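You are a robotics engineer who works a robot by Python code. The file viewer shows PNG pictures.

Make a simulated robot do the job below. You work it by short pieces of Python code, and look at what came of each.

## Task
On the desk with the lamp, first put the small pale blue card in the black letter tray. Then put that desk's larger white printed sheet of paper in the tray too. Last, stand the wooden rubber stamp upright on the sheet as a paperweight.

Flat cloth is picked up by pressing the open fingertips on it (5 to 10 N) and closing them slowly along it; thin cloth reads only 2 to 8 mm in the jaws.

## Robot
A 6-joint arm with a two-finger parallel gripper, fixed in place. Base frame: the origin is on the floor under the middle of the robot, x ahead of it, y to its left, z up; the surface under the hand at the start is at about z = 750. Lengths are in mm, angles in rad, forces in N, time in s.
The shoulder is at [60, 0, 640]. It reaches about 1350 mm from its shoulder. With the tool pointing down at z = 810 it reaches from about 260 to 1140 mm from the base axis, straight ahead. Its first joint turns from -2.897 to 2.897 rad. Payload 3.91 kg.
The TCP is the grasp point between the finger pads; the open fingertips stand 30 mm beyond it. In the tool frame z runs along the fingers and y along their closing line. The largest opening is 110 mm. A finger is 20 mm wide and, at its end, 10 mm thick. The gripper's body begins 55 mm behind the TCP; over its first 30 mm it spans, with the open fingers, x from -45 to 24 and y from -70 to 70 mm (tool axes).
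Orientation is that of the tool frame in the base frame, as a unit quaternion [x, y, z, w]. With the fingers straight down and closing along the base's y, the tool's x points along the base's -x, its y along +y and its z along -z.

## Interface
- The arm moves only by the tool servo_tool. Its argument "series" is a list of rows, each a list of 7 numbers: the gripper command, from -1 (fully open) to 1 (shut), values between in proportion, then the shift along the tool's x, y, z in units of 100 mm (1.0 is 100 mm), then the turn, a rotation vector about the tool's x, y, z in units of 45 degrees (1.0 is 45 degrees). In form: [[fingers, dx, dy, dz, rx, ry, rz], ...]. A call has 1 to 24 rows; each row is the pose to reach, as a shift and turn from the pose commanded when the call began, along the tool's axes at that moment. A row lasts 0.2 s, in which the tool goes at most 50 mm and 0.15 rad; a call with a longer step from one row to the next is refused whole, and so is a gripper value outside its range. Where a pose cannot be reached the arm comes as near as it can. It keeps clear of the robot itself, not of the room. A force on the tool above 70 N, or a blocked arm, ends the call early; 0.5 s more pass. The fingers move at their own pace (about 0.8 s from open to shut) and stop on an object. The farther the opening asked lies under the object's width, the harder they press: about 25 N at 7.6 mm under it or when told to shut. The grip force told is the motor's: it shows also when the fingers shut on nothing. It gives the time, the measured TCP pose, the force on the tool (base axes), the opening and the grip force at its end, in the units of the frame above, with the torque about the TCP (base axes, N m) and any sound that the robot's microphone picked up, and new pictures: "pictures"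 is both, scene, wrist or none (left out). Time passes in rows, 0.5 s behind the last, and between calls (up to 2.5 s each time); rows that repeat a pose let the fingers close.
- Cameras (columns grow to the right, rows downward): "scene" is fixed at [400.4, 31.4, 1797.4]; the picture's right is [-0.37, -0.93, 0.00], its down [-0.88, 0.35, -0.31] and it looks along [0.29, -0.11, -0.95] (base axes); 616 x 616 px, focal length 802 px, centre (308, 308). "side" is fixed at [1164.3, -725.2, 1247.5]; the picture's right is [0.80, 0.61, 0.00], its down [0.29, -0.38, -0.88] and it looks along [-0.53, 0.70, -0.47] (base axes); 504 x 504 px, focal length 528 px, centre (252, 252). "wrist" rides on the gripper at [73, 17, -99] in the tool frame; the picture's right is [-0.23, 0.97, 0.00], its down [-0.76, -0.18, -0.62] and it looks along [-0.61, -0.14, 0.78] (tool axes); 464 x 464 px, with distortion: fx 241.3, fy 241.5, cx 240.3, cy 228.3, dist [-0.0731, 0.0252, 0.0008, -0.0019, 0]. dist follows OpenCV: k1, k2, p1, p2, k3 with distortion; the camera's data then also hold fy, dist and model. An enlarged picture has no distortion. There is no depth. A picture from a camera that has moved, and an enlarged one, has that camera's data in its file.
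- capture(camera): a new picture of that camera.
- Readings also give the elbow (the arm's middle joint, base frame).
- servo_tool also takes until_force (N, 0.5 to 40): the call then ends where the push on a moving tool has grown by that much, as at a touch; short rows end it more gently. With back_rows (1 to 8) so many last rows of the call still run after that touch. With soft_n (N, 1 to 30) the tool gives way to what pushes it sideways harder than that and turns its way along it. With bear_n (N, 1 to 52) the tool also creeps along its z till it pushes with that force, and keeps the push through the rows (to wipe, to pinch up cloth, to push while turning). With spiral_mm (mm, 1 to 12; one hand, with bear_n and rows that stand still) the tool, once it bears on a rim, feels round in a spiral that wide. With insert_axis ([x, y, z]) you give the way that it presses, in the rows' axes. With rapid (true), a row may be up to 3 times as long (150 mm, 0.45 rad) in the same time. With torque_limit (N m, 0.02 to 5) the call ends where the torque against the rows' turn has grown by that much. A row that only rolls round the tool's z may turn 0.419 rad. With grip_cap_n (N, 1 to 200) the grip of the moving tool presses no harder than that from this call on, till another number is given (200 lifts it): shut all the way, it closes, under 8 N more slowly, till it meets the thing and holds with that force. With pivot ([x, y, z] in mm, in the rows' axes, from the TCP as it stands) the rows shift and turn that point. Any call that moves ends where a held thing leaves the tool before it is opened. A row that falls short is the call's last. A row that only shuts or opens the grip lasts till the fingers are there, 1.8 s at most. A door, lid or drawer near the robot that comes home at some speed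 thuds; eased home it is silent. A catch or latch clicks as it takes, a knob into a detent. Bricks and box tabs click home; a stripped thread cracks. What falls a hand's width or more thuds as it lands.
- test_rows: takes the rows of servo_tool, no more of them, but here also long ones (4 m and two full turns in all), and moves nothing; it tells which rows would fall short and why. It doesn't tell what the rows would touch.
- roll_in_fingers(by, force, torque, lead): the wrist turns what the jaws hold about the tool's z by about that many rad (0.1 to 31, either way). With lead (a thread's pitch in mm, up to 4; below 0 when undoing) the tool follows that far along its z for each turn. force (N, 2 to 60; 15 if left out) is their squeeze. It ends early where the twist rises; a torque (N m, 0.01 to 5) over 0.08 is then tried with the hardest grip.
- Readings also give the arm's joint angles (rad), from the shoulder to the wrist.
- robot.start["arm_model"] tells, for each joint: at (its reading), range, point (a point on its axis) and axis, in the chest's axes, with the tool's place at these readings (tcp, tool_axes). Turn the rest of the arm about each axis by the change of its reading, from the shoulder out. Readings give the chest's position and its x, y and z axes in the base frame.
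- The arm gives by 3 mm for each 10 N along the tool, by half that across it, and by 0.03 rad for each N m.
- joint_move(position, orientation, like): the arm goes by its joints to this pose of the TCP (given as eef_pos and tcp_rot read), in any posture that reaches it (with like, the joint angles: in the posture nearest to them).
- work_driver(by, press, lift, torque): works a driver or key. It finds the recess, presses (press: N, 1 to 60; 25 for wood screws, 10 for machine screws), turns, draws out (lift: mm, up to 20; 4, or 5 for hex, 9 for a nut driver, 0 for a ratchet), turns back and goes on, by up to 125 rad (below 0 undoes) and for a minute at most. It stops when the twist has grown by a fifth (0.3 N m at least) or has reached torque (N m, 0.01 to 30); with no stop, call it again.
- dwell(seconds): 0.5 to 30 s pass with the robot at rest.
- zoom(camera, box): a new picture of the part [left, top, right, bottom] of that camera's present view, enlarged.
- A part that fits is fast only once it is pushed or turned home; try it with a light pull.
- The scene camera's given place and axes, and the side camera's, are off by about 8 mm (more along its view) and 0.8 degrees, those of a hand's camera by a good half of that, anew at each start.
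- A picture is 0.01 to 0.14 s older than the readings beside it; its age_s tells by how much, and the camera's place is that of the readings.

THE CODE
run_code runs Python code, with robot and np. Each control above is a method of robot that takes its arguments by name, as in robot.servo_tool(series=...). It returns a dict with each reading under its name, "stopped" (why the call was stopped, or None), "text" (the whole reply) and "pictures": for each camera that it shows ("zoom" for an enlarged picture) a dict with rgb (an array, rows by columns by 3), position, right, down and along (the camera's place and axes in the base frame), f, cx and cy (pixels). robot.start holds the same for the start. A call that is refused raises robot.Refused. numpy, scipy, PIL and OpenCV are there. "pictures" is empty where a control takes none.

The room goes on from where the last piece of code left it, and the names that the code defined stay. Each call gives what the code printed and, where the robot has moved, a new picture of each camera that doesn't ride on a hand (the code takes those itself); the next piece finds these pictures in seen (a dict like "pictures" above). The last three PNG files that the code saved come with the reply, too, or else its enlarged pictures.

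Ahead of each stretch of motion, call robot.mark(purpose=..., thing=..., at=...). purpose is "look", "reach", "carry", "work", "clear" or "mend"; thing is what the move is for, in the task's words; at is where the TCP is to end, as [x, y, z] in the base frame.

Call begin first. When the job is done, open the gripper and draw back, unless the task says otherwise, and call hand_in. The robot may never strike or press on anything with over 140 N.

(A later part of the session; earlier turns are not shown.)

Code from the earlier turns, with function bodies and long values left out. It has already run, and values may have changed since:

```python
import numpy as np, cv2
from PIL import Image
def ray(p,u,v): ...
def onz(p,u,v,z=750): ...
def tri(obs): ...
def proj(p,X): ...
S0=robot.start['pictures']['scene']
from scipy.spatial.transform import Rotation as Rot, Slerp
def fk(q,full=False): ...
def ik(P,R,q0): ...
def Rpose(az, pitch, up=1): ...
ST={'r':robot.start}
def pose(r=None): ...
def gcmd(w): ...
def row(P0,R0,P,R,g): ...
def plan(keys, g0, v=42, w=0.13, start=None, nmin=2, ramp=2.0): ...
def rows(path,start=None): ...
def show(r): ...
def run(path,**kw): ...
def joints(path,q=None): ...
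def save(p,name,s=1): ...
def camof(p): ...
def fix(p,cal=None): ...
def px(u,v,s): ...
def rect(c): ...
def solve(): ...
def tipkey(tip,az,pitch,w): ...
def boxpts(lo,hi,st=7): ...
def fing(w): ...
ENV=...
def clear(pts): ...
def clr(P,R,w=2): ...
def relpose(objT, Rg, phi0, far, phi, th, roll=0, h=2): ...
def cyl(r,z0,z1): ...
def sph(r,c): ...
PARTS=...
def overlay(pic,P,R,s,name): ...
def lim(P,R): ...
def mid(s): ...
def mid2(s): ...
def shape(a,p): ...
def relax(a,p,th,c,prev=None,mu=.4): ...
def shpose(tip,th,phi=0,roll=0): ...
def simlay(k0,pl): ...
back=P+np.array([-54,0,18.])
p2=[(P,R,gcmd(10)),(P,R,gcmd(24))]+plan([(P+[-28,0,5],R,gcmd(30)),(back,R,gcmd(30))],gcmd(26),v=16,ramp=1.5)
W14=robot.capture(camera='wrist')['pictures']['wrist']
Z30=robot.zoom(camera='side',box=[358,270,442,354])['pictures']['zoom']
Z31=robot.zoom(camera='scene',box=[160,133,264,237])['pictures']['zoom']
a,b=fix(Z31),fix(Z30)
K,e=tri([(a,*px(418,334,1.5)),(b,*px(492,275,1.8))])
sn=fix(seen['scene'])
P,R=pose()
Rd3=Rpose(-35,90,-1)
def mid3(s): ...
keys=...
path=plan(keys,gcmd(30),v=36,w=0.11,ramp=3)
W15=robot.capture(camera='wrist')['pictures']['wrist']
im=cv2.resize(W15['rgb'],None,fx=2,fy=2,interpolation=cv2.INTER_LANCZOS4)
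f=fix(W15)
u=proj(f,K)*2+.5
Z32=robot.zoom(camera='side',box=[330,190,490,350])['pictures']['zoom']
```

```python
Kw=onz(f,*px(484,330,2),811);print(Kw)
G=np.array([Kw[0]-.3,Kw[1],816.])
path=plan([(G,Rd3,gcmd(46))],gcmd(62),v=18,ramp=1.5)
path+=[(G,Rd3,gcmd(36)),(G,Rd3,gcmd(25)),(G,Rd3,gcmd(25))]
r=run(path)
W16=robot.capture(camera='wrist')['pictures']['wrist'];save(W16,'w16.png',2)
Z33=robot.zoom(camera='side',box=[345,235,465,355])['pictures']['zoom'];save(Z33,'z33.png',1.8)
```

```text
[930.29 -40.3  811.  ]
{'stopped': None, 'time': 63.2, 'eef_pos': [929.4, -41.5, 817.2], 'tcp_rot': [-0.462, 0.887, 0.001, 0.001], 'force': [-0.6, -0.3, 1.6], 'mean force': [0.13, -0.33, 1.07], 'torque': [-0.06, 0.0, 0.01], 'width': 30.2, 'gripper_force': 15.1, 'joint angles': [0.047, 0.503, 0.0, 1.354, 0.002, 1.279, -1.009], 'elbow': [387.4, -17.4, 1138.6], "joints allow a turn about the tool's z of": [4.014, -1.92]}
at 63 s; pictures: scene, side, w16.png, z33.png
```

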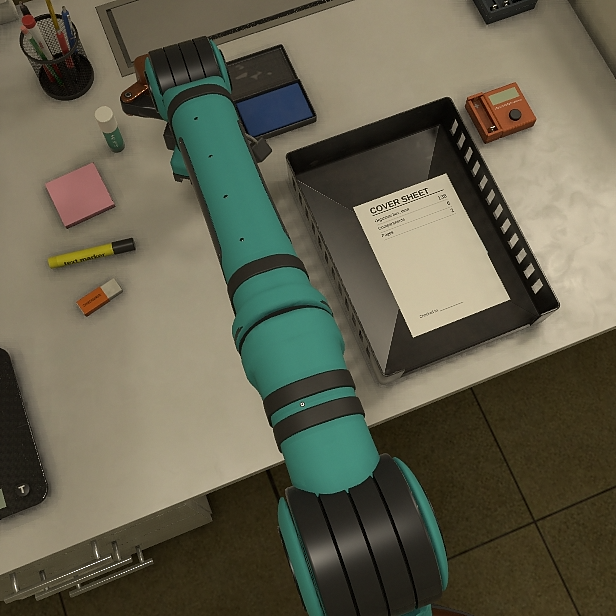

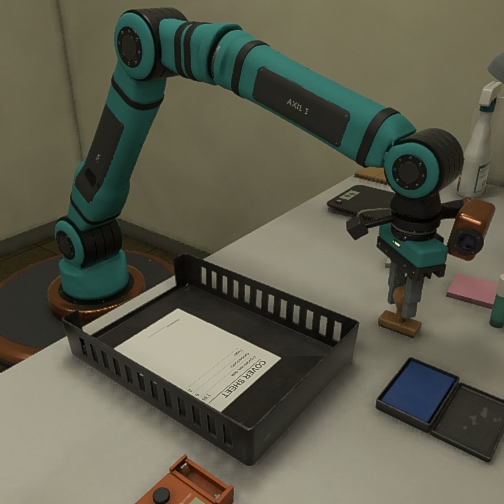

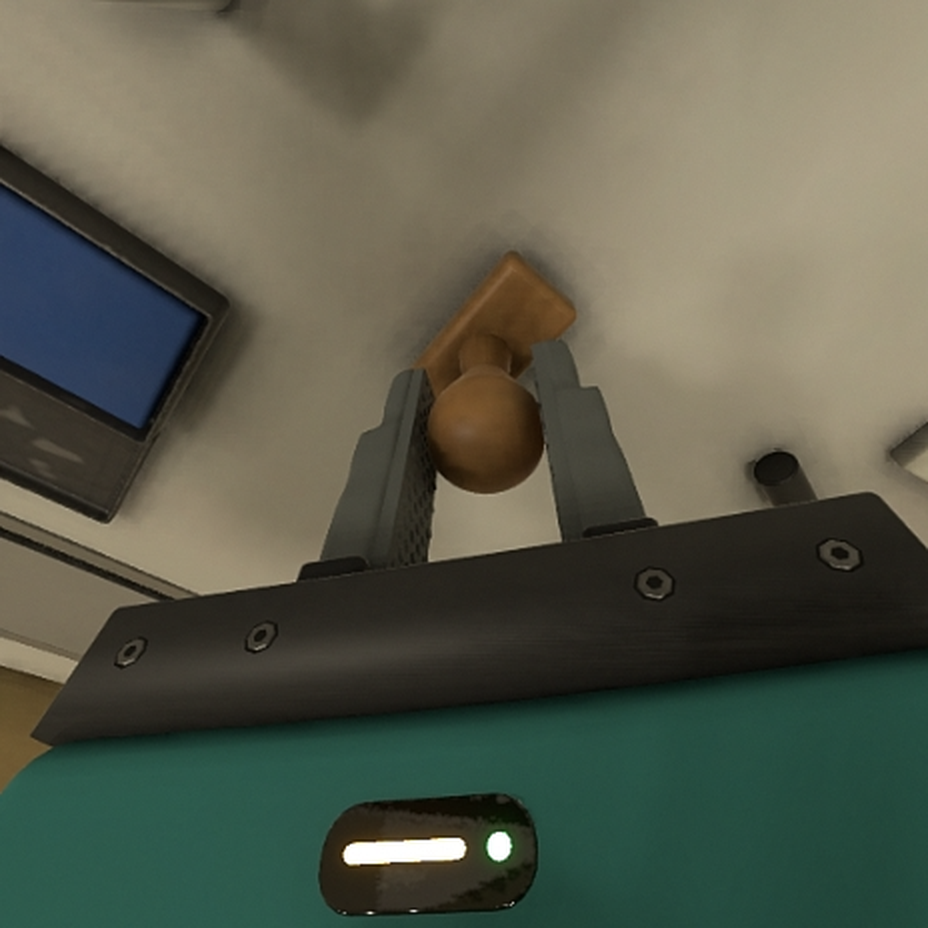

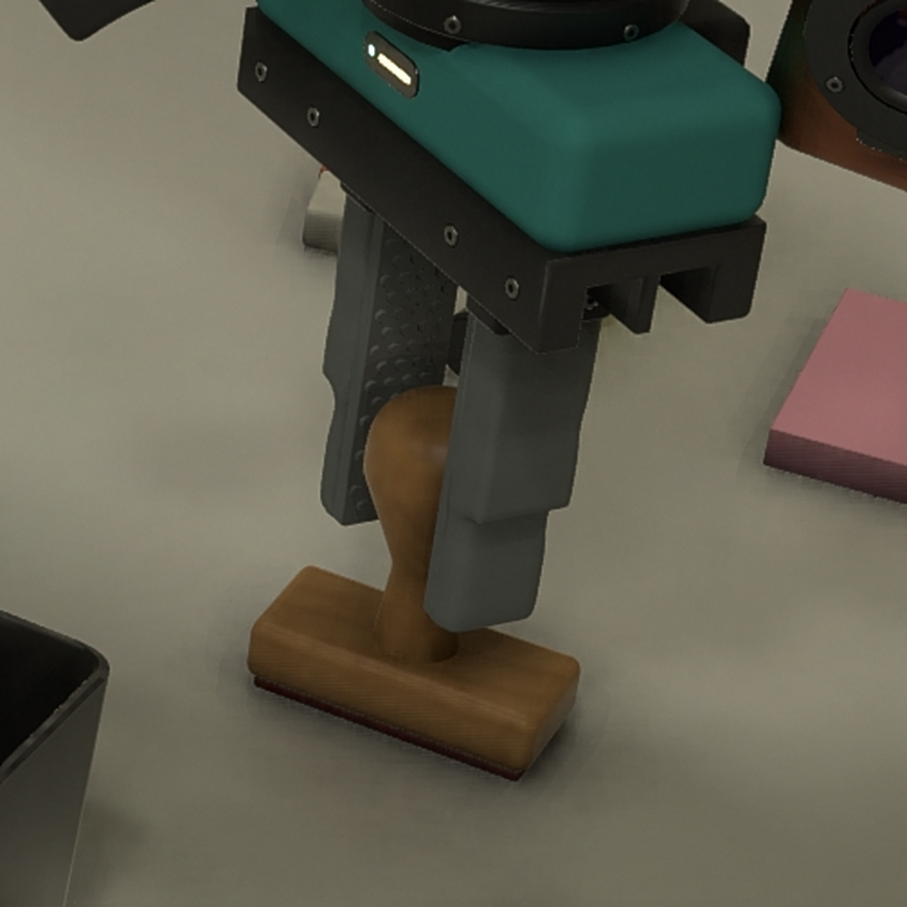

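```python
r7=ST['r'];P,R=pose();g=gcmd(25)
TP=np.array([728,-294,833.])
keys=[(P+[-2,-2,55],R,g),(np.array([880,-105,918.]),R,g),(np.array([770,-245,915.]),R,g),(TP+[2,-0,40],R,g),(TP,R,g)]
path=plan(keys,g,v=32,ramp=3)
stampT=boxpts([-33,-14,-67],[33,14,-50])
print(len(path),[clear(P_+stampT) for P_,R_,_ in path])
robot.mark(purpose='carry',thing='wooden rubber stamp',at=[728,-294,823])
assert min(clear(P_+stampT)[0] for P_,R_,_ in path[2:-2])>15
r=run(path)
W17=robot.capture(camera='wrist')['pictures']['wrist'];save(W17,'w17.png',2)
Z34=robot.zoom(camera='side',box=[110,260,280,430])['pictures']['zoom'];save(Z34,'z34.png',1.8)
```

```text
18 [(4.7, 'desk'), (19.6, 'desk'), (44.5, 'desk'), (71.2, 'desk'), (65.3, 'back'), (51.2, 'back'), (38.3, 'left'), (34.8, 'left'), (34.5, 'left'), (39.5, 'left'), (54.9, 'left'), (74.4, 'left'), (91.0, 'floor'), (78.0, 'floor'), (56.6, 'floor'), (31.9, 'floor'), (17.0, 'floor'), (12.0, 'floor')]
{'stopped': 'stopped in row 8: the held thing left the tool; the commanded pose is now the measured one', 'time': 65.2, 'eef_pos': [888.8, -93.8, 911.4], 'tcp_rot': [-0.462, 0.887, 0.001, 0.0], 'force': [1.5, 0.5, -0.9], 'torque': [-0.06, 0.07, -0.02], 'width': 24.1, 'gripper_force': 0.0, 'joint angles': [0.115, 0.414, 0.0, 1.318, 0.003, 1.407, -1.077], 'elbow': [339.5, -33.3, 1164.2], "joints allow a turn about the tool's z of": [4.014, -1.92], 'stopped in row 8': 'the held thing left the tool; the commanded pose is now the measured one'}
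at 65 s; pictures: scene, side, w17.png, z34.png
```

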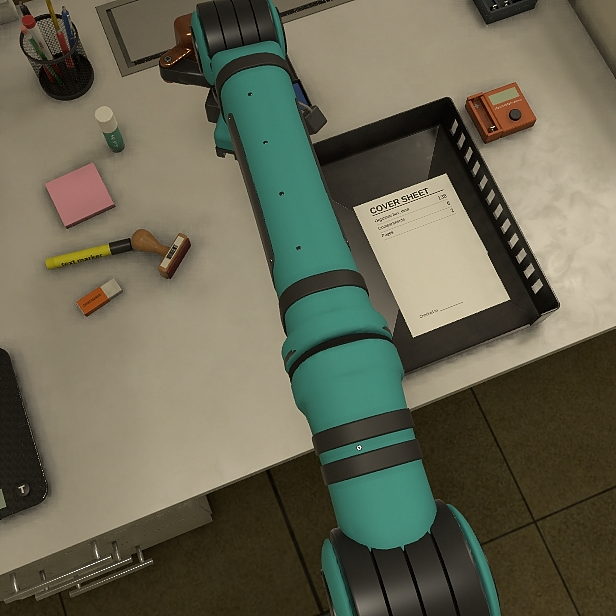

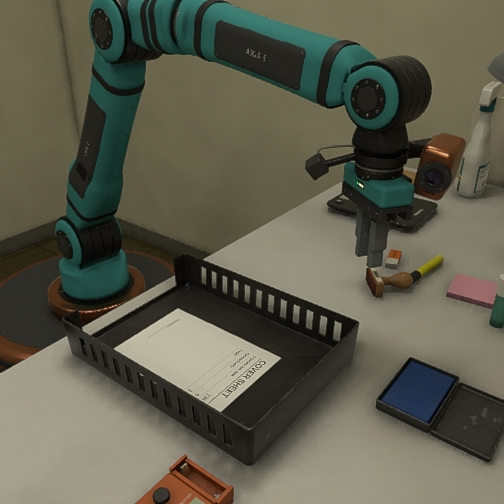

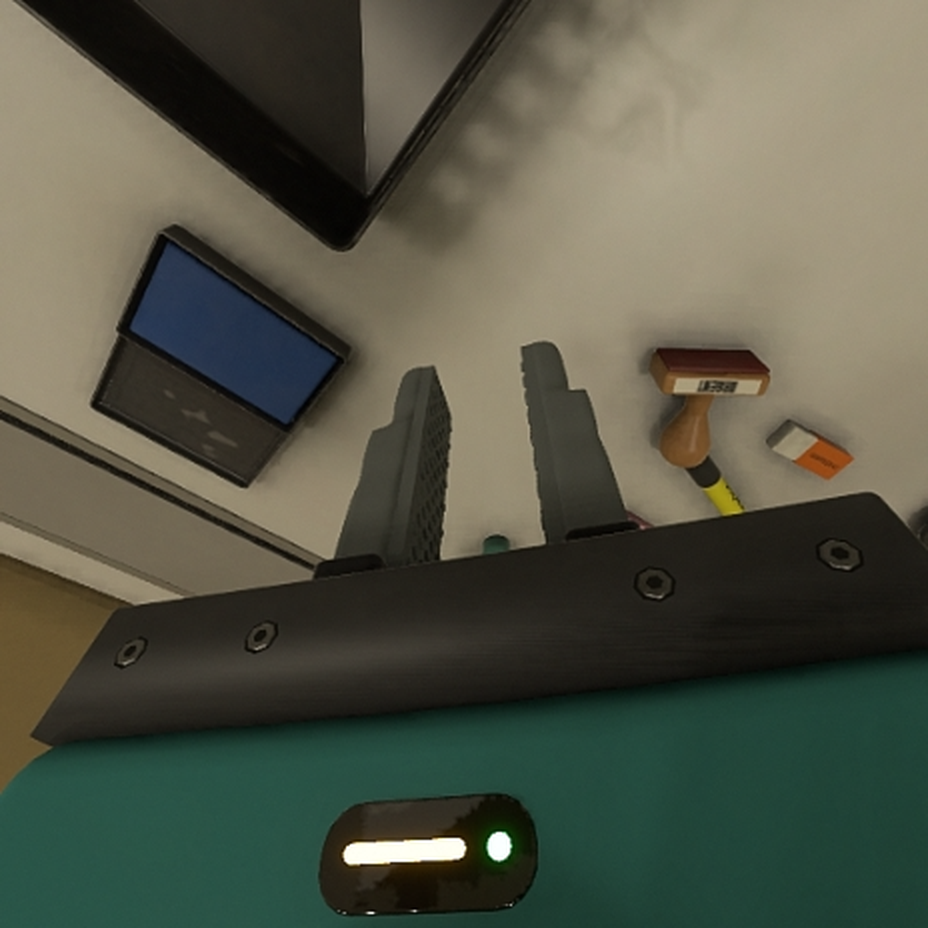

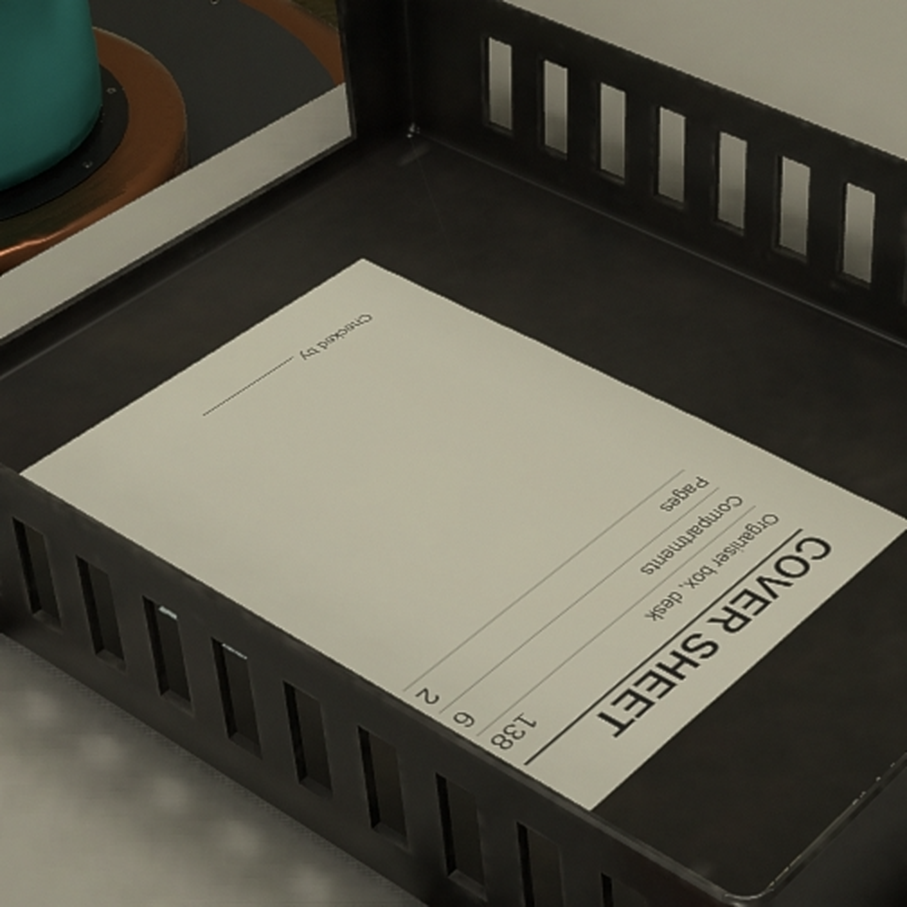

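```python
print(r['text'])
Z35=robot.zoom(camera='scene',box=[105,200,209,304])['pictures']['zoom'];save(Z35,'z35.png',1.5)
Z36=robot.zoom(camera='side',box=[352,236,436,320])['pictures']['zoom'];save(Z36,'z36.png',1.8)
Z37=robot.zoom(camera='wrist',box=[305,155,405,255])['pictures']['zoom'];save(Z37,'z37.png',2)
Pq,Rq=pose(r7)
Kg,e=tri([(fix(W16),*px(486,432,2)),(fix(Z33),*px(430,455,1.8))]);print('knob in tool axes at the grip',Rq.T@(Kg-Pq),e)
```

```text
time: 65.2
eef_pos: [888.8, -93.8, 911.4]
tcp_rot: [-0.462, 0.887, 0.001, 0.0]
force: [1.5, 0.5, -0.9]
torque: [-0.06, 0.07, -0.02]
width: 24.1
gripper_force: 0.0
joint angles: [0.115, 0.414, 0.0, 1.318, 0.003, 1.407, -1.077]
elbow: [339.5, -33.3, 1164.2]
joints allow a turn about the tool's z of: [4.014, -1.92]
chest position: [63.2, 0.7, 638.7]
chest axes: [[1.0, 0.0, -0.0059], [0.0, 1.0, -0.0001], [0.0059, 0.0001, 1.0]]
stopped in row 8: the held thing left the tool; the commanded pose is now the measured one
knob in tool axes at the grip [0.89 0.47 3.6 ] [0.7, 0.7]
at 65 s; pictures: z35.png, z36.png, z37.png
```

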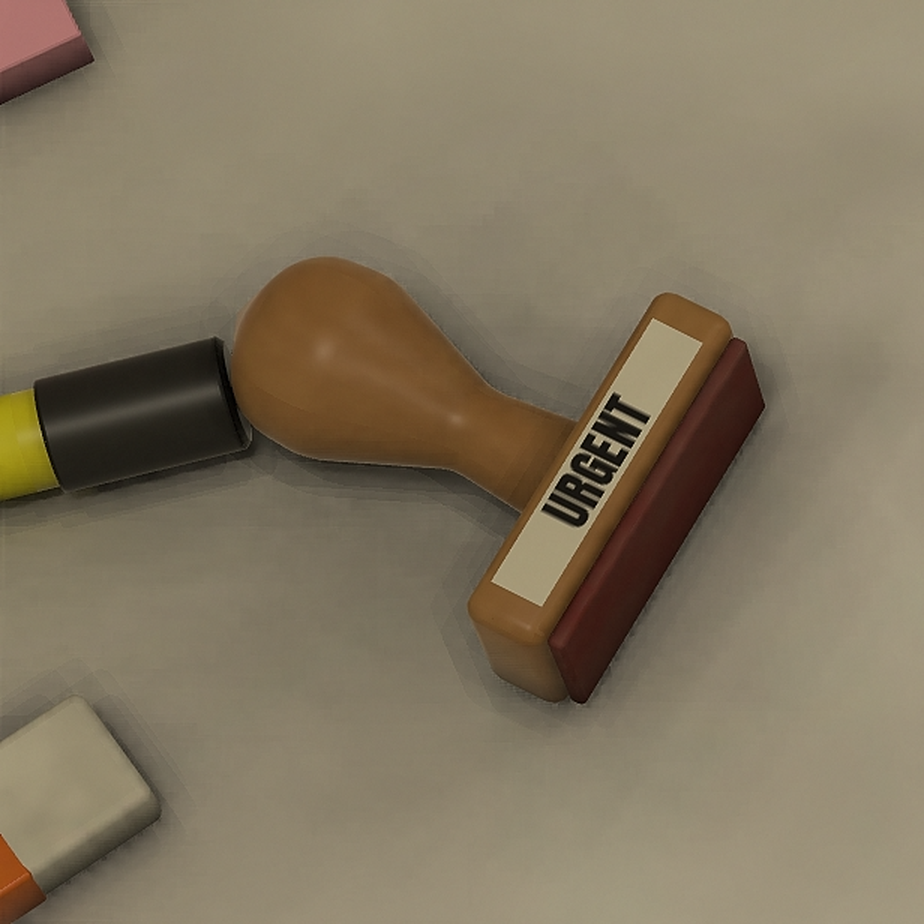

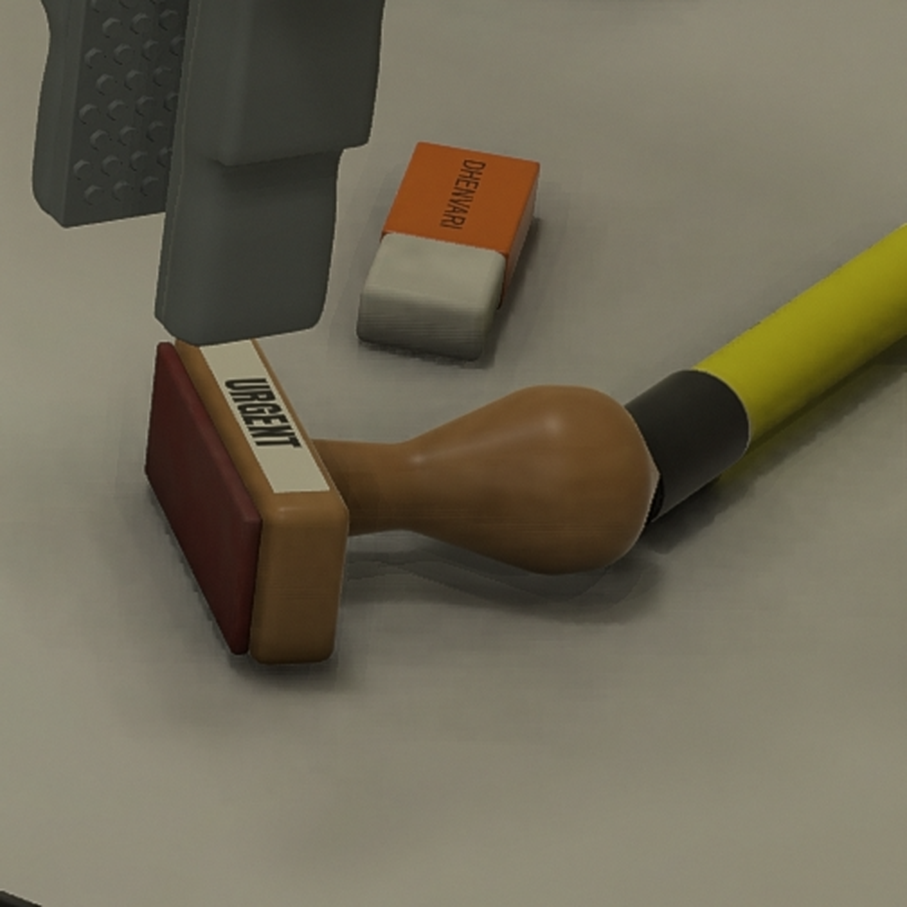

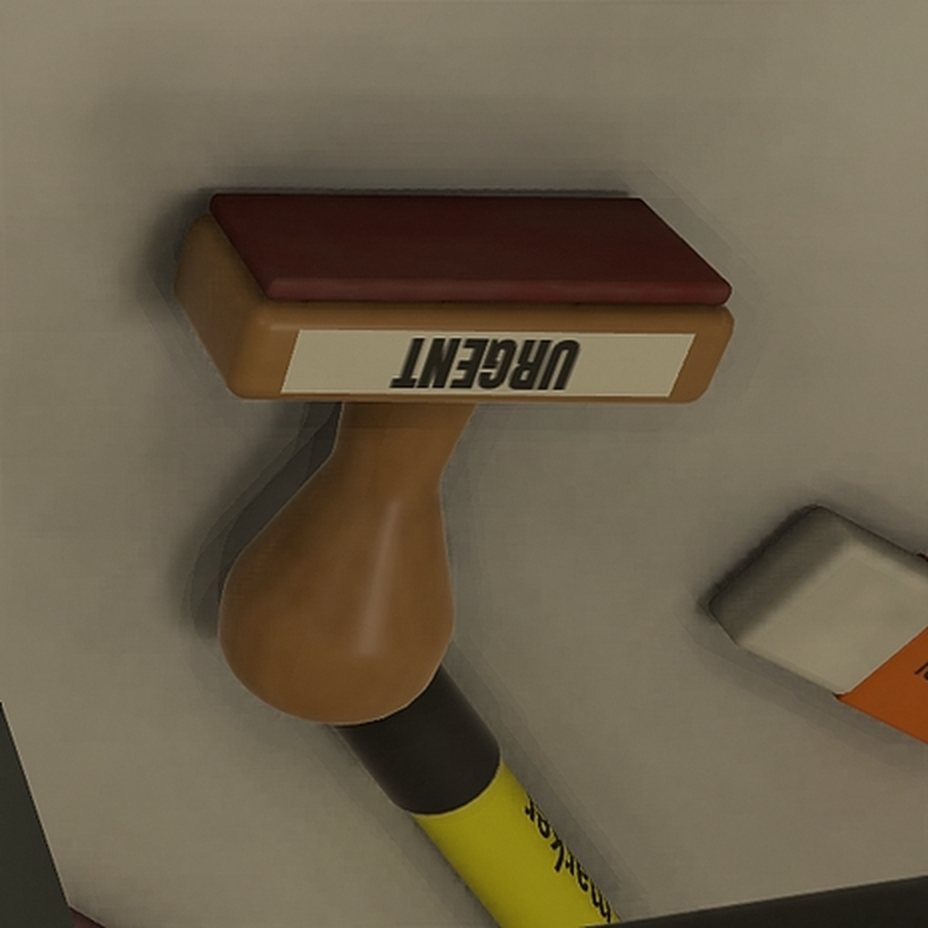

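```python
a,b,c=fix(Z35),fix(Z36),fix(Z37)
F={'A':[(653,319),(330,491),(281,393)],'B':[(702,341),(275,492),(299,330)],'C':[(543,606),None,(696,334)],'D':[(491,582),None,(668,397)],
 'tT':[(745,341),(250,520),(272,292)],'bT':[(765,405),(236,653),(212,196)],'bU':[(584,702),(146,470),(641,199)],'tU':[(560,648),(158,345),(731,288)],'K':[(330,358),(560,478),(336,612)]}
X={}
for n,o in F.items():
    X[n],e=tri([(p,*px(*u,s)) for p,u,s in zip((a,b,c),o,(1.5,1.8,2)) if u]);print(n,X[n],e)
rub=np.mean([X[k] for k in('tT','bT','bU','tU')],0)
el=(X['tT']+X['bT']+X['A']+X['B'])-(X['tU']+X['bU']+X['C']+X['D']);el[2]=0;el/=np.linalg.norm(el)
ax=X['K']-rub;print(rub,np.linalg.norm(ax),ax/np.linalg.norm(ax),np.degrees(np.arctan2(el[1],el[0])),np.degrees(np.arctan2(ax[1],ax[0])))
ax-=el*(ax@el);ax/=np.linalg.norm(ax);nn=np.cross(el,ax);print(el,ax,nn)
SB=np.c_[el,ax,nn]
for n in X: print(n,SB.T@(X[n]-rub))
for u in[(660,293),(730,322),(470,605),(520,640)]: print(SB.T@(onz(a,*px(*u,1.5),774)-rub))
print('eraser',[SB.T@(onz(a,*px(*u,1.5),760)-rub) for u in[(80,697),(158,795)]])
print('marker',[SB.T@(onz(a,*px(*u,1.5),760)-rub) for u in[(222,340),(250,445),(0,445)]])
print('pink',[SB.T@(onz(fix(seen['scene']),*u,760)-rub) for u in[(115,203),(93,163),(66,225)]])
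```

```text
A [865.89  29.81 779.8 ] [0.3, 0.3, 0.5]
B [859.29  23.8  780.  ] [0.5, 0.4, 0.7]
C [826.84  60.82 779.52] [0.4, 0.4]
D [833.65  67.01 779.27] [0.3, 0.3]
tT [858.33  17.83 777.56] [0.2, 0.2, 0.3]
bT [858.39  18.02 752.07] [0.3, 0.5, 0.6]
bU [820.79  60.58 752.55] [0.4, 0.3, 0.7]
tU [820.5   60.52 777.01] [0.4, 0.3, 0.5]
K [884.64  79.09 765.36] [0.2, 0.9, 1.0]
[839.5   39.24 764.8 ] 60.21359353159073 [0.75 0.66 0.01] -48.70303707655183 41.441737771643744
[ 0.66 -0.75  0.  ] [0.75 0.66 0.01] [-0.01 -0.01  1.  ]
A [24.49 13.74 14.88]
B [24.66  4.82 15.16]
C [-24.57   4.87  14.68]
D [-24.73  14.07  14.34]
tT [28.51  0.13 12.76]
bT [ 28.41   0.06 -12.73]
bU [-28.38  -0.08 -12.25]
tU [-28.53  -0.11  12.22]
K [-0.15 60.21 -0.  ]
[30.43 17.11  9.04]
[31.15  4.99  9.16]
[-28.    17.11   9.04]
[-29.46   7.4    9.13]
eraser [array([-65.2 ,  67.75,  -5.43]), array([-73.49,  48.69,  -5.25])]
marker [array([-3.72, 79.07, -5.54]), array([-17.03,  66.  ,  -5.42]), array([-34.91, 100.78,  -5.74])]
pink [array([ 33.14, 125.85,  -5.98]), array([ 73.  , 187.09,  -6.56]), array([-27.46, 169.31,  -6.39])]
at 65 s; pictures: none, as the robot has not moved
```

```python
sn=fix(S0)
print('glue base',onz(sn,116,146,750),'top',onz(sn,104,113,833),'cup',onz(sn,66,80,752),onz(sn,50,38,850))
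print('pink',[onz(sn,*u,760) for u in[(115,203),(93,163),(45,183),(66,225)]],'pad',[onz(sn,*u,762) for u in[(247,141),(316,118),(283,44),(217,68)]])
ENV.update({'glue':([1036,50,750],[1066,82,836]),'pink':([912,112,750],[1020,215,763]),'marker':([878,85,750],[912,220,769]),'eraser':([810,125,750],[858,192,762]),'cup':([1100,55,750],[1215,165,930]),'pad':([975,-215,750],[1125,-95,766])})
def grasp(al,tax=11.5,tnn=-5):
    a_=np.radians(al);z=-(np.cos(a_)*nn+np.sin(a_)*ax);y=-el;R=np.c_[np.cross(y,z),y,z]
    return rub+tax*ax+tnn*nn-30*z,R
def place(Pg_,Rg_,xy,az,h=0):
    n_=-np.array([np.cos(np.radians(az)),np.sin(np.radians(az)),0]);u=np.array([0,0,1.]);B=np.c_[np.cross(u,n_),u,n_]
    Q=B@SB.T;return np.r_[xy,755+h]+Q@(Pg_-rub),Q@Rg_
q0=np.array(ST['r']['joint angles'])
for al in(36,40,43):
    Pg2,Rg2=grasp(al);print(al,Pg2,lim(Pg2,Rg2),clr(Pg2,Rg2,80)[1],ik(Pg2,Rg2,q0)[0],robot.test_rows(series=rows([(Pg2,Rg2,0)]))['text'])
    for xy,az in[((668,-285),0),((725,-290),0),((745,-290),0),((668,-285),8)]:
        Pp,Rp=place(Pg2,Rg2,xy,az);print('   ',xy,az,lim(Pp,Rp),ik(Pp,Rp,[.5,0,0,2.2,1.4,.5,-2.5])[0])
```

```text
glue base [1048.81   69.08  750.  ] top [1052.07   66.18  833.  ] cup [1182.31  105.42  752.  ] [1182.34  100.15  850.  ]
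pink [array([955.96,  97.43, 760.  ]), array([1028.28,  107.9 ,  760.  ]), array([1022.65,  181.05,  760.  ]), array([948.63, 171.64, 760.  ])] pad [array([ 979.56, -111.19,  762.  ]), array([ 978.3 , -219.05,  762.  ]), array([1115.84, -220.07,  762.  ]), array([1112.32, -112.25,  762.  ])]
36 [861.25  58.34 784.34] [((21.4, 'pink'), 'hous'), ((33.6, 'marker'), 'cam2')] (3.6, 'desk') [-0.15  0.6   0.    1.33 -0.32  1.74 -0.54] every row is in reach
    (668, -285) 0 [((4.9, 'desk'), 'cam'), ((16.0, 'postR'), 'rail')] [ 0.59  0.04  0.    2.25  1.57  0.47 -1.95]
    (725, -290) 0 [((-1.0, 'floor'), 'cam'), ((32.0, 'right'), 'rail')] [ 0.54  0.11  0.    2.16  1.57  0.43 -1.91]
    (745, -290) 0 [((-1.0, 'floor'), 'cam'), ((32.0, 'right'), 'rail')] [ 0.53  0.14  0.    2.13  1.57  0.42 -1.89]
    (668, -285) 8 [((3.6, 'desk'), 'cam'), ((6.0, 'postR'), 'green')] [ 0.63  0.06  0.    2.22  1.46  0.6  -1.95]
40 [862.5   59.44 783.07] [((12.0, 'pink'), 'hous'), ((27.1, 'marker'), 'cam2')] (3.0, 'desk') [-0.16  0.63  0.    1.31 -0.35  1.8  -0.54] every row is in reach
    (668, -285) 0 [((13.8, 'desk'), 'cam'), ((16.0, 'postR'), 'rail')] [ 0.58  0.04  0.    2.23  1.37  0.44 -1.74]
    (725, -290) 0 [((3.6, 'lip'), 'cam'), ((32.0, 'right'), 'rail')] [ 0.53  0.11  0.    2.13  1.34  0.41 -1.69]
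    (745, -290) 0 [((9.4, 'floor'), 'cam'), ((32.0, 'right'), 'rail')] [ 0.52  0.14  0.    2.1   1.33  0.4  -1.66]
    (668, -285) 8 [((8.4, 'postR'), 'green'), ((11.7, 'postR'), 'rail')] [ 0.62  0.06  0.    2.2   1.3   0.58 -1.8 ]
43 [863.39  60.22 782.04] [((5.9, 'pink'), 'hous'), ((22.1, 'marker'), 'cam2')] (2.7, 'desk') [-0.17  0.64  0.    1.29 -0.38  1.85 -0.54] every row is in reach
    (668, -285) 0 [((17.1, 'postR'), 'rail'), ((20.4, 'postR'), 'green')] [ 0.57  0.04  0.    2.2   1.2   0.44 -1.58]
    (725, -290) 0 [((8.1, 'lip'), 'cam'), ((32.0, 'right'), 'rail')] [ 0.53  0.12  0.    2.11  1.17  0.41 -1.52]
    (745, -290) 0 [((17.2, 'floor'), 'cam'), ((32.0, 'right'), 'rail')] [ 0.51  0.14  0.    2.08  1.15  0.4  -1.49]
    (668, -285) 8 [((13.3, 'postR'), 'green'), ((15.3, 'postR'), 'rail')] [ 0.61  0.06  0.    2.18  1.18  0.57 -1.68]
at 65 s; pictures: scene, side
```

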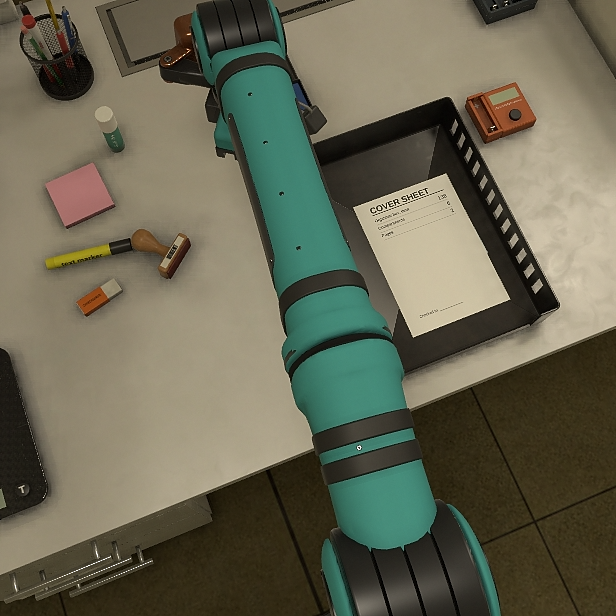

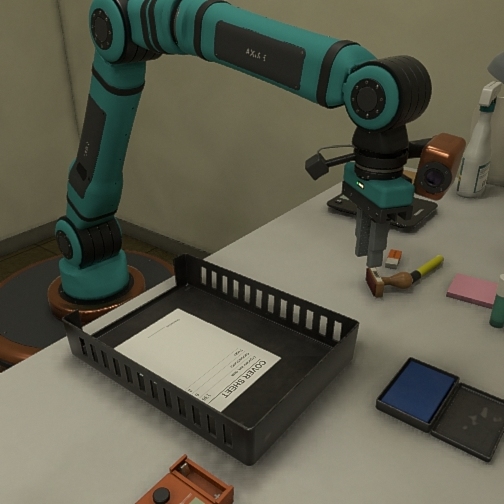

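```python
ENV['pink']=([946,95,750],[1030,183,763]);ENV['cup']=([1135,55,750],[1230,155,930])
CA_=np.array([[-0.23,0.97,0],[-0.76,-0.18,-0.62],[-0.61,-0.14,0.78]]).T
PARTS['cam']=np.vstack([boxpts([-15,-15,-24],[15,15,7],5)@CA_.T+[73,17,-99],boxpts([30,0,-122],[70,22,-100])]);BODY=np.vstack(list(PARTS.values()))
Pg2,Rg2=grasp(40,11.5,-4.5);print(lim(Pg2,Rg2),lim(*place(Pg2,Rg2,(745,-290),0)))
P,R=pose()
def mid4(s): return Slerp([0,1],Rot.from_matrix([R,Rg2]))(s).as_matrix()
pre=Pg2+[0,0,36]
keys=[(np.array([870,25,872.]),mid4(.8),gcmd(78)),(pre,Rg2,gcmd(84))]
path=plan(keys,gcmd(25),v=28,w=0.1,ramp=2.5)
print(len(path),robot.test_rows(series=rows(path))['text'])
cl=[clr(P_,R_,(1-g)*55) for P_,R_,g in path];print(cl)
assert min(min(c_[0][0],c_[1][0]) for c_ in cl)>20
robot.mark(purpose='mend',thing='wooden rubber stamp',at=list(map(float,Pg2)))
r=run(path)
W18=robot.capture(camera='wrist')['pictures']['wrist'];save(W18,'w18.png',2)
Z38=robot.zoom(camera='side',box=[344,180,504,340])['pictures']['zoom'];save(Z38,'z38.png',1.8)
Z39=robot.zoom(camera='wrist',box=[160,90,330,260])['pictures']['zoom'];save(Z39,'z39.png',2)
```

```text
[((9.9, 'pink'), 'hous'), ((27.6, 'marker'), 'cam2')] [((12.1, 'lip'), 'cam'), ((32.0, 'right'), 'rail')]
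11 every row is in reach
[((150.8, 'left'), (73.7, 'left')), ((151.9, 'back'), (77.8, 'left')), ((142.9, 'glue'), (85.0, 'left')), ((122.5, 'glue'), (92.7, 'left')), ((101.9, 'glue'), (101.0, 'left')), ((82.0, 'glue'), (105.9, 'desk')), ((62.5, 'glue'), (94.9, 'desk')), ((44.8, 'glue'), (79.2, 'desk')), ((38.5, 'glue'), (57.7, 'desk')), ((36.4, 'glue'), (44.1, 'desk')), ((35.7, 'glue'), (39.5, 'desk'))]
{'stopped': None, 'time': 69.0, 'eef_pos': [863.7, 59.7, 820.5], 'tcp_rot': [-0.333, 0.881, -0.12, -0.313], 'force': [-0.4, 0.1, 0.1], 'torque': [0.03, 0.03, 0.02], 'width': 83.2, 'gripper_force': 0.1, 'joint angles': [-0.161, 0.593, 0.0, 1.281, -0.36, 1.845, -0.555], 'elbow': [427.4, 59.1, 1105.6], "joints allow a turn about the tool's z of": [3.142, -2.094]}
at 69 s; pictures: scene, side, w18.png, z38.png, z39.png
```

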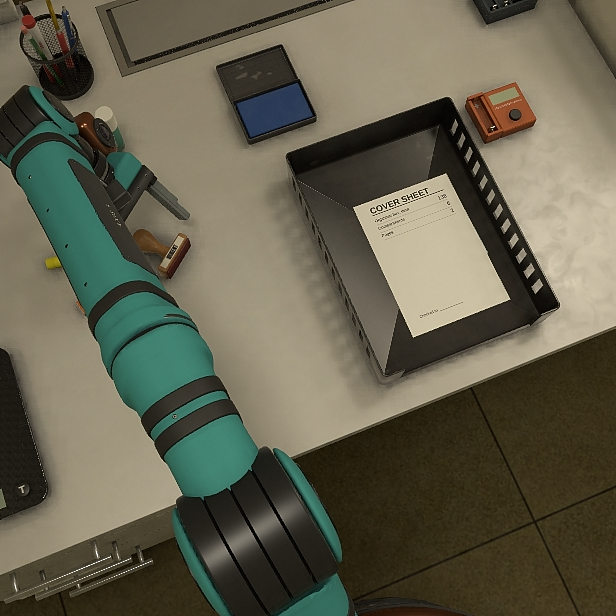

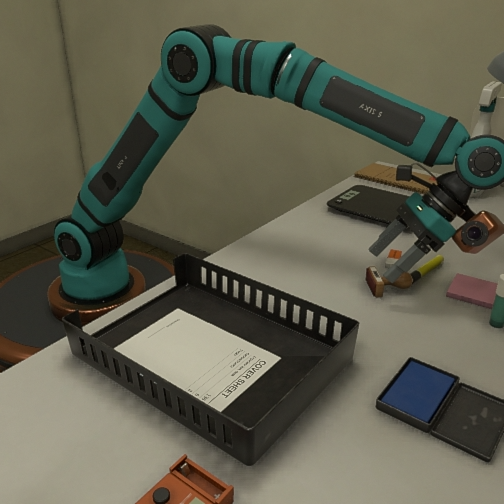

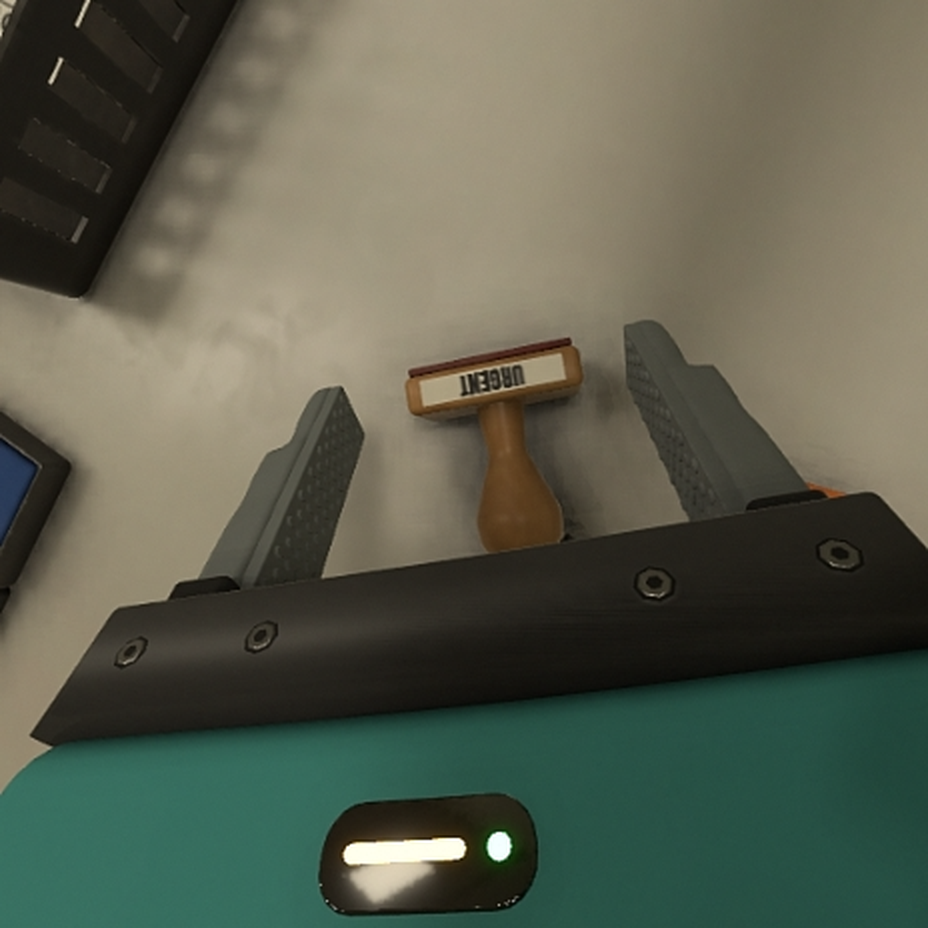

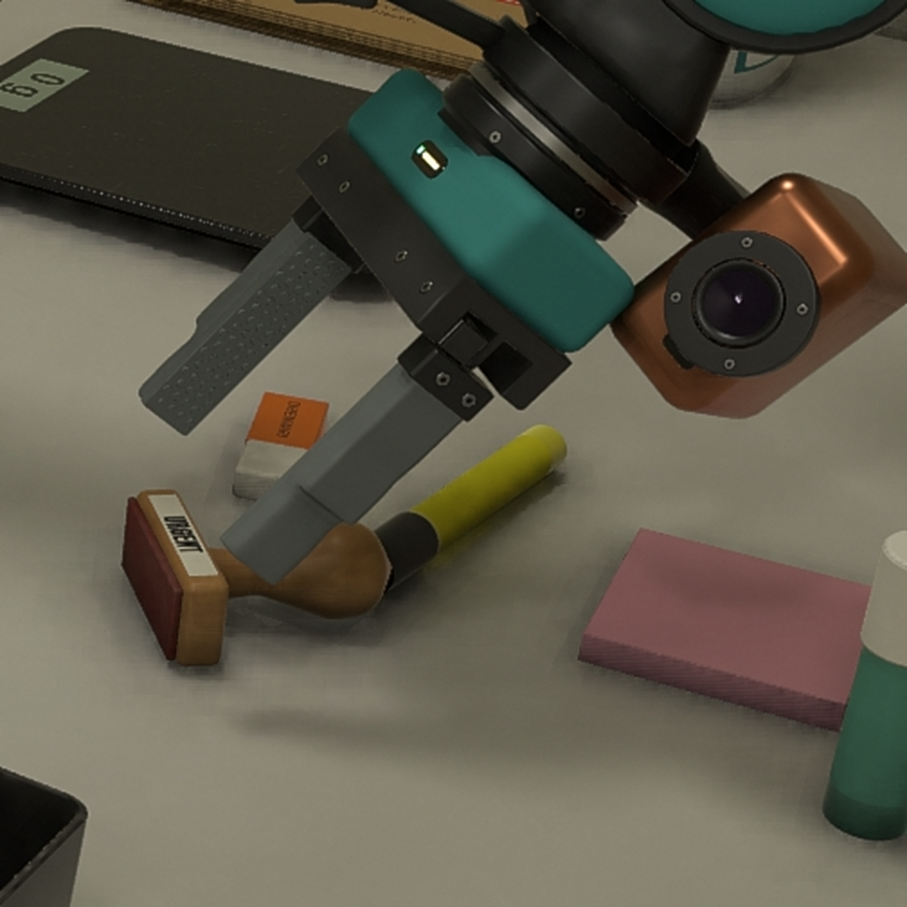

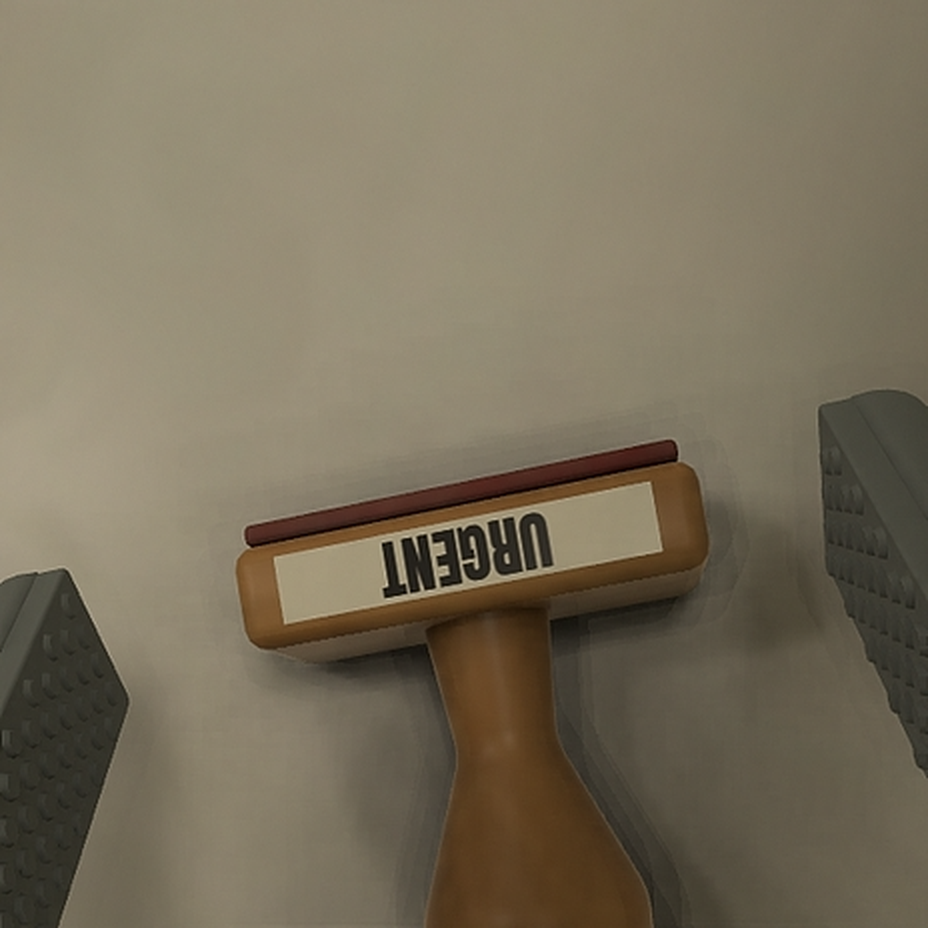

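```python
P,R=pose();f=fix(Z39)
dd=[]
for n,u in zip('ABCD',[(284,625),(273,556),(651,481),(662,551)]):
    Y_=onz(f,*px(*u,2),779.6);dd.append(Y_-X[n]);print(n,SB.T@(Y_-X[n]))
print('finger corners wrist',[proj(f,P+R@np.array(t))*2 for t in[(10,-41.6,30),(-10,-41.6,30),(10,41.6,30),(-10,41.6,30)]])
s_=fix(Z38)
print('finger corners side',[proj(s_,P+R@np.array(t))*1.8 for t in[(10,41.6,30),(-10,41.6,30),(-10,-51.6,30)]],1.8*s_['f']/np.dot(P-s_['position'],s_['along']))
print(tri([(f,*px(819,410,2)),(s_,*px(138,393,1.8))])[0]-(P+R@np.array([10,41.6,30])),tri([(f,*px(827,572,2)),(s_,*px(186,436,1.8))])[0]-(P+R@np.array([-10,41.6,30])))
```

```text
A [ 0.05 -1.25 -0.19]
B [-0.27 -1.5  -0.39]
C [-0.64 -1.2   0.09]
D [-0.3  -1.49  0.34]
finger corners wrist [array([ 68.56, 573.15]), array([133.75, 708.8 ]), array([805.81, 416.95]), array([814.35, 576.77])]
finger corners side [array([142.36, 407.8 ]), array([185.79, 441.03]), array([272.57, 591.54])] 3.2773628031358855
[-1.22  0.43  4.36] [-0.8   0.79  1.4 ]
at 69 s; pictures: none, as the robot has not moved
```

```python
G2=Pg2-1.0*ax-np.array([0,0,.8])
path=plan([(G2,Rg2,gcmd(74))],gcmd(84),v=11,ramp=1.5)
path+=[(G2,Rg2,gcmd(64)),(G2,Rg2,1.0),(G2,Rg2,1.0)]
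r=run(path)
W19=robot.capture(camera='wrist')['pictures']['wrist'];save(W19,'w19.png',2)
Z40=robot.zoom(camera='side',box=[352,230,436,314])['pictures']['zoom'];save(Z40,'z40.png',1.8)
Z41=robot.zoom(camera='scene',box=[115,190,219,294])['pictures']['zoom'];save(Z41,'z41.png',1.5)
```

```text
{'stopped': None, 'time': 71.6, 'eef_pos': [860.5, 59.4, 783.9], 'tcp_rot': [-0.329, 0.882, -0.116, -0.317], 'force': [0.5, -0.4, 1.0], 'mean force': [0.23, -0.07, 0.51], 'torque': [0.05, -0.03, -0.07], 'width': 61.2, 'gripper_force': 25.3, 'joint angles': [-0.161, 0.611, 0.0, 1.323, -0.349, 1.803, -0.531], 'elbow': [432.2, 57.8, 1098.2], "joints allow a turn about the tool's z of": [3.316, -2.269]}
at 72 s; pictures: scene, side, w19.png, z40.png, z41.png
```

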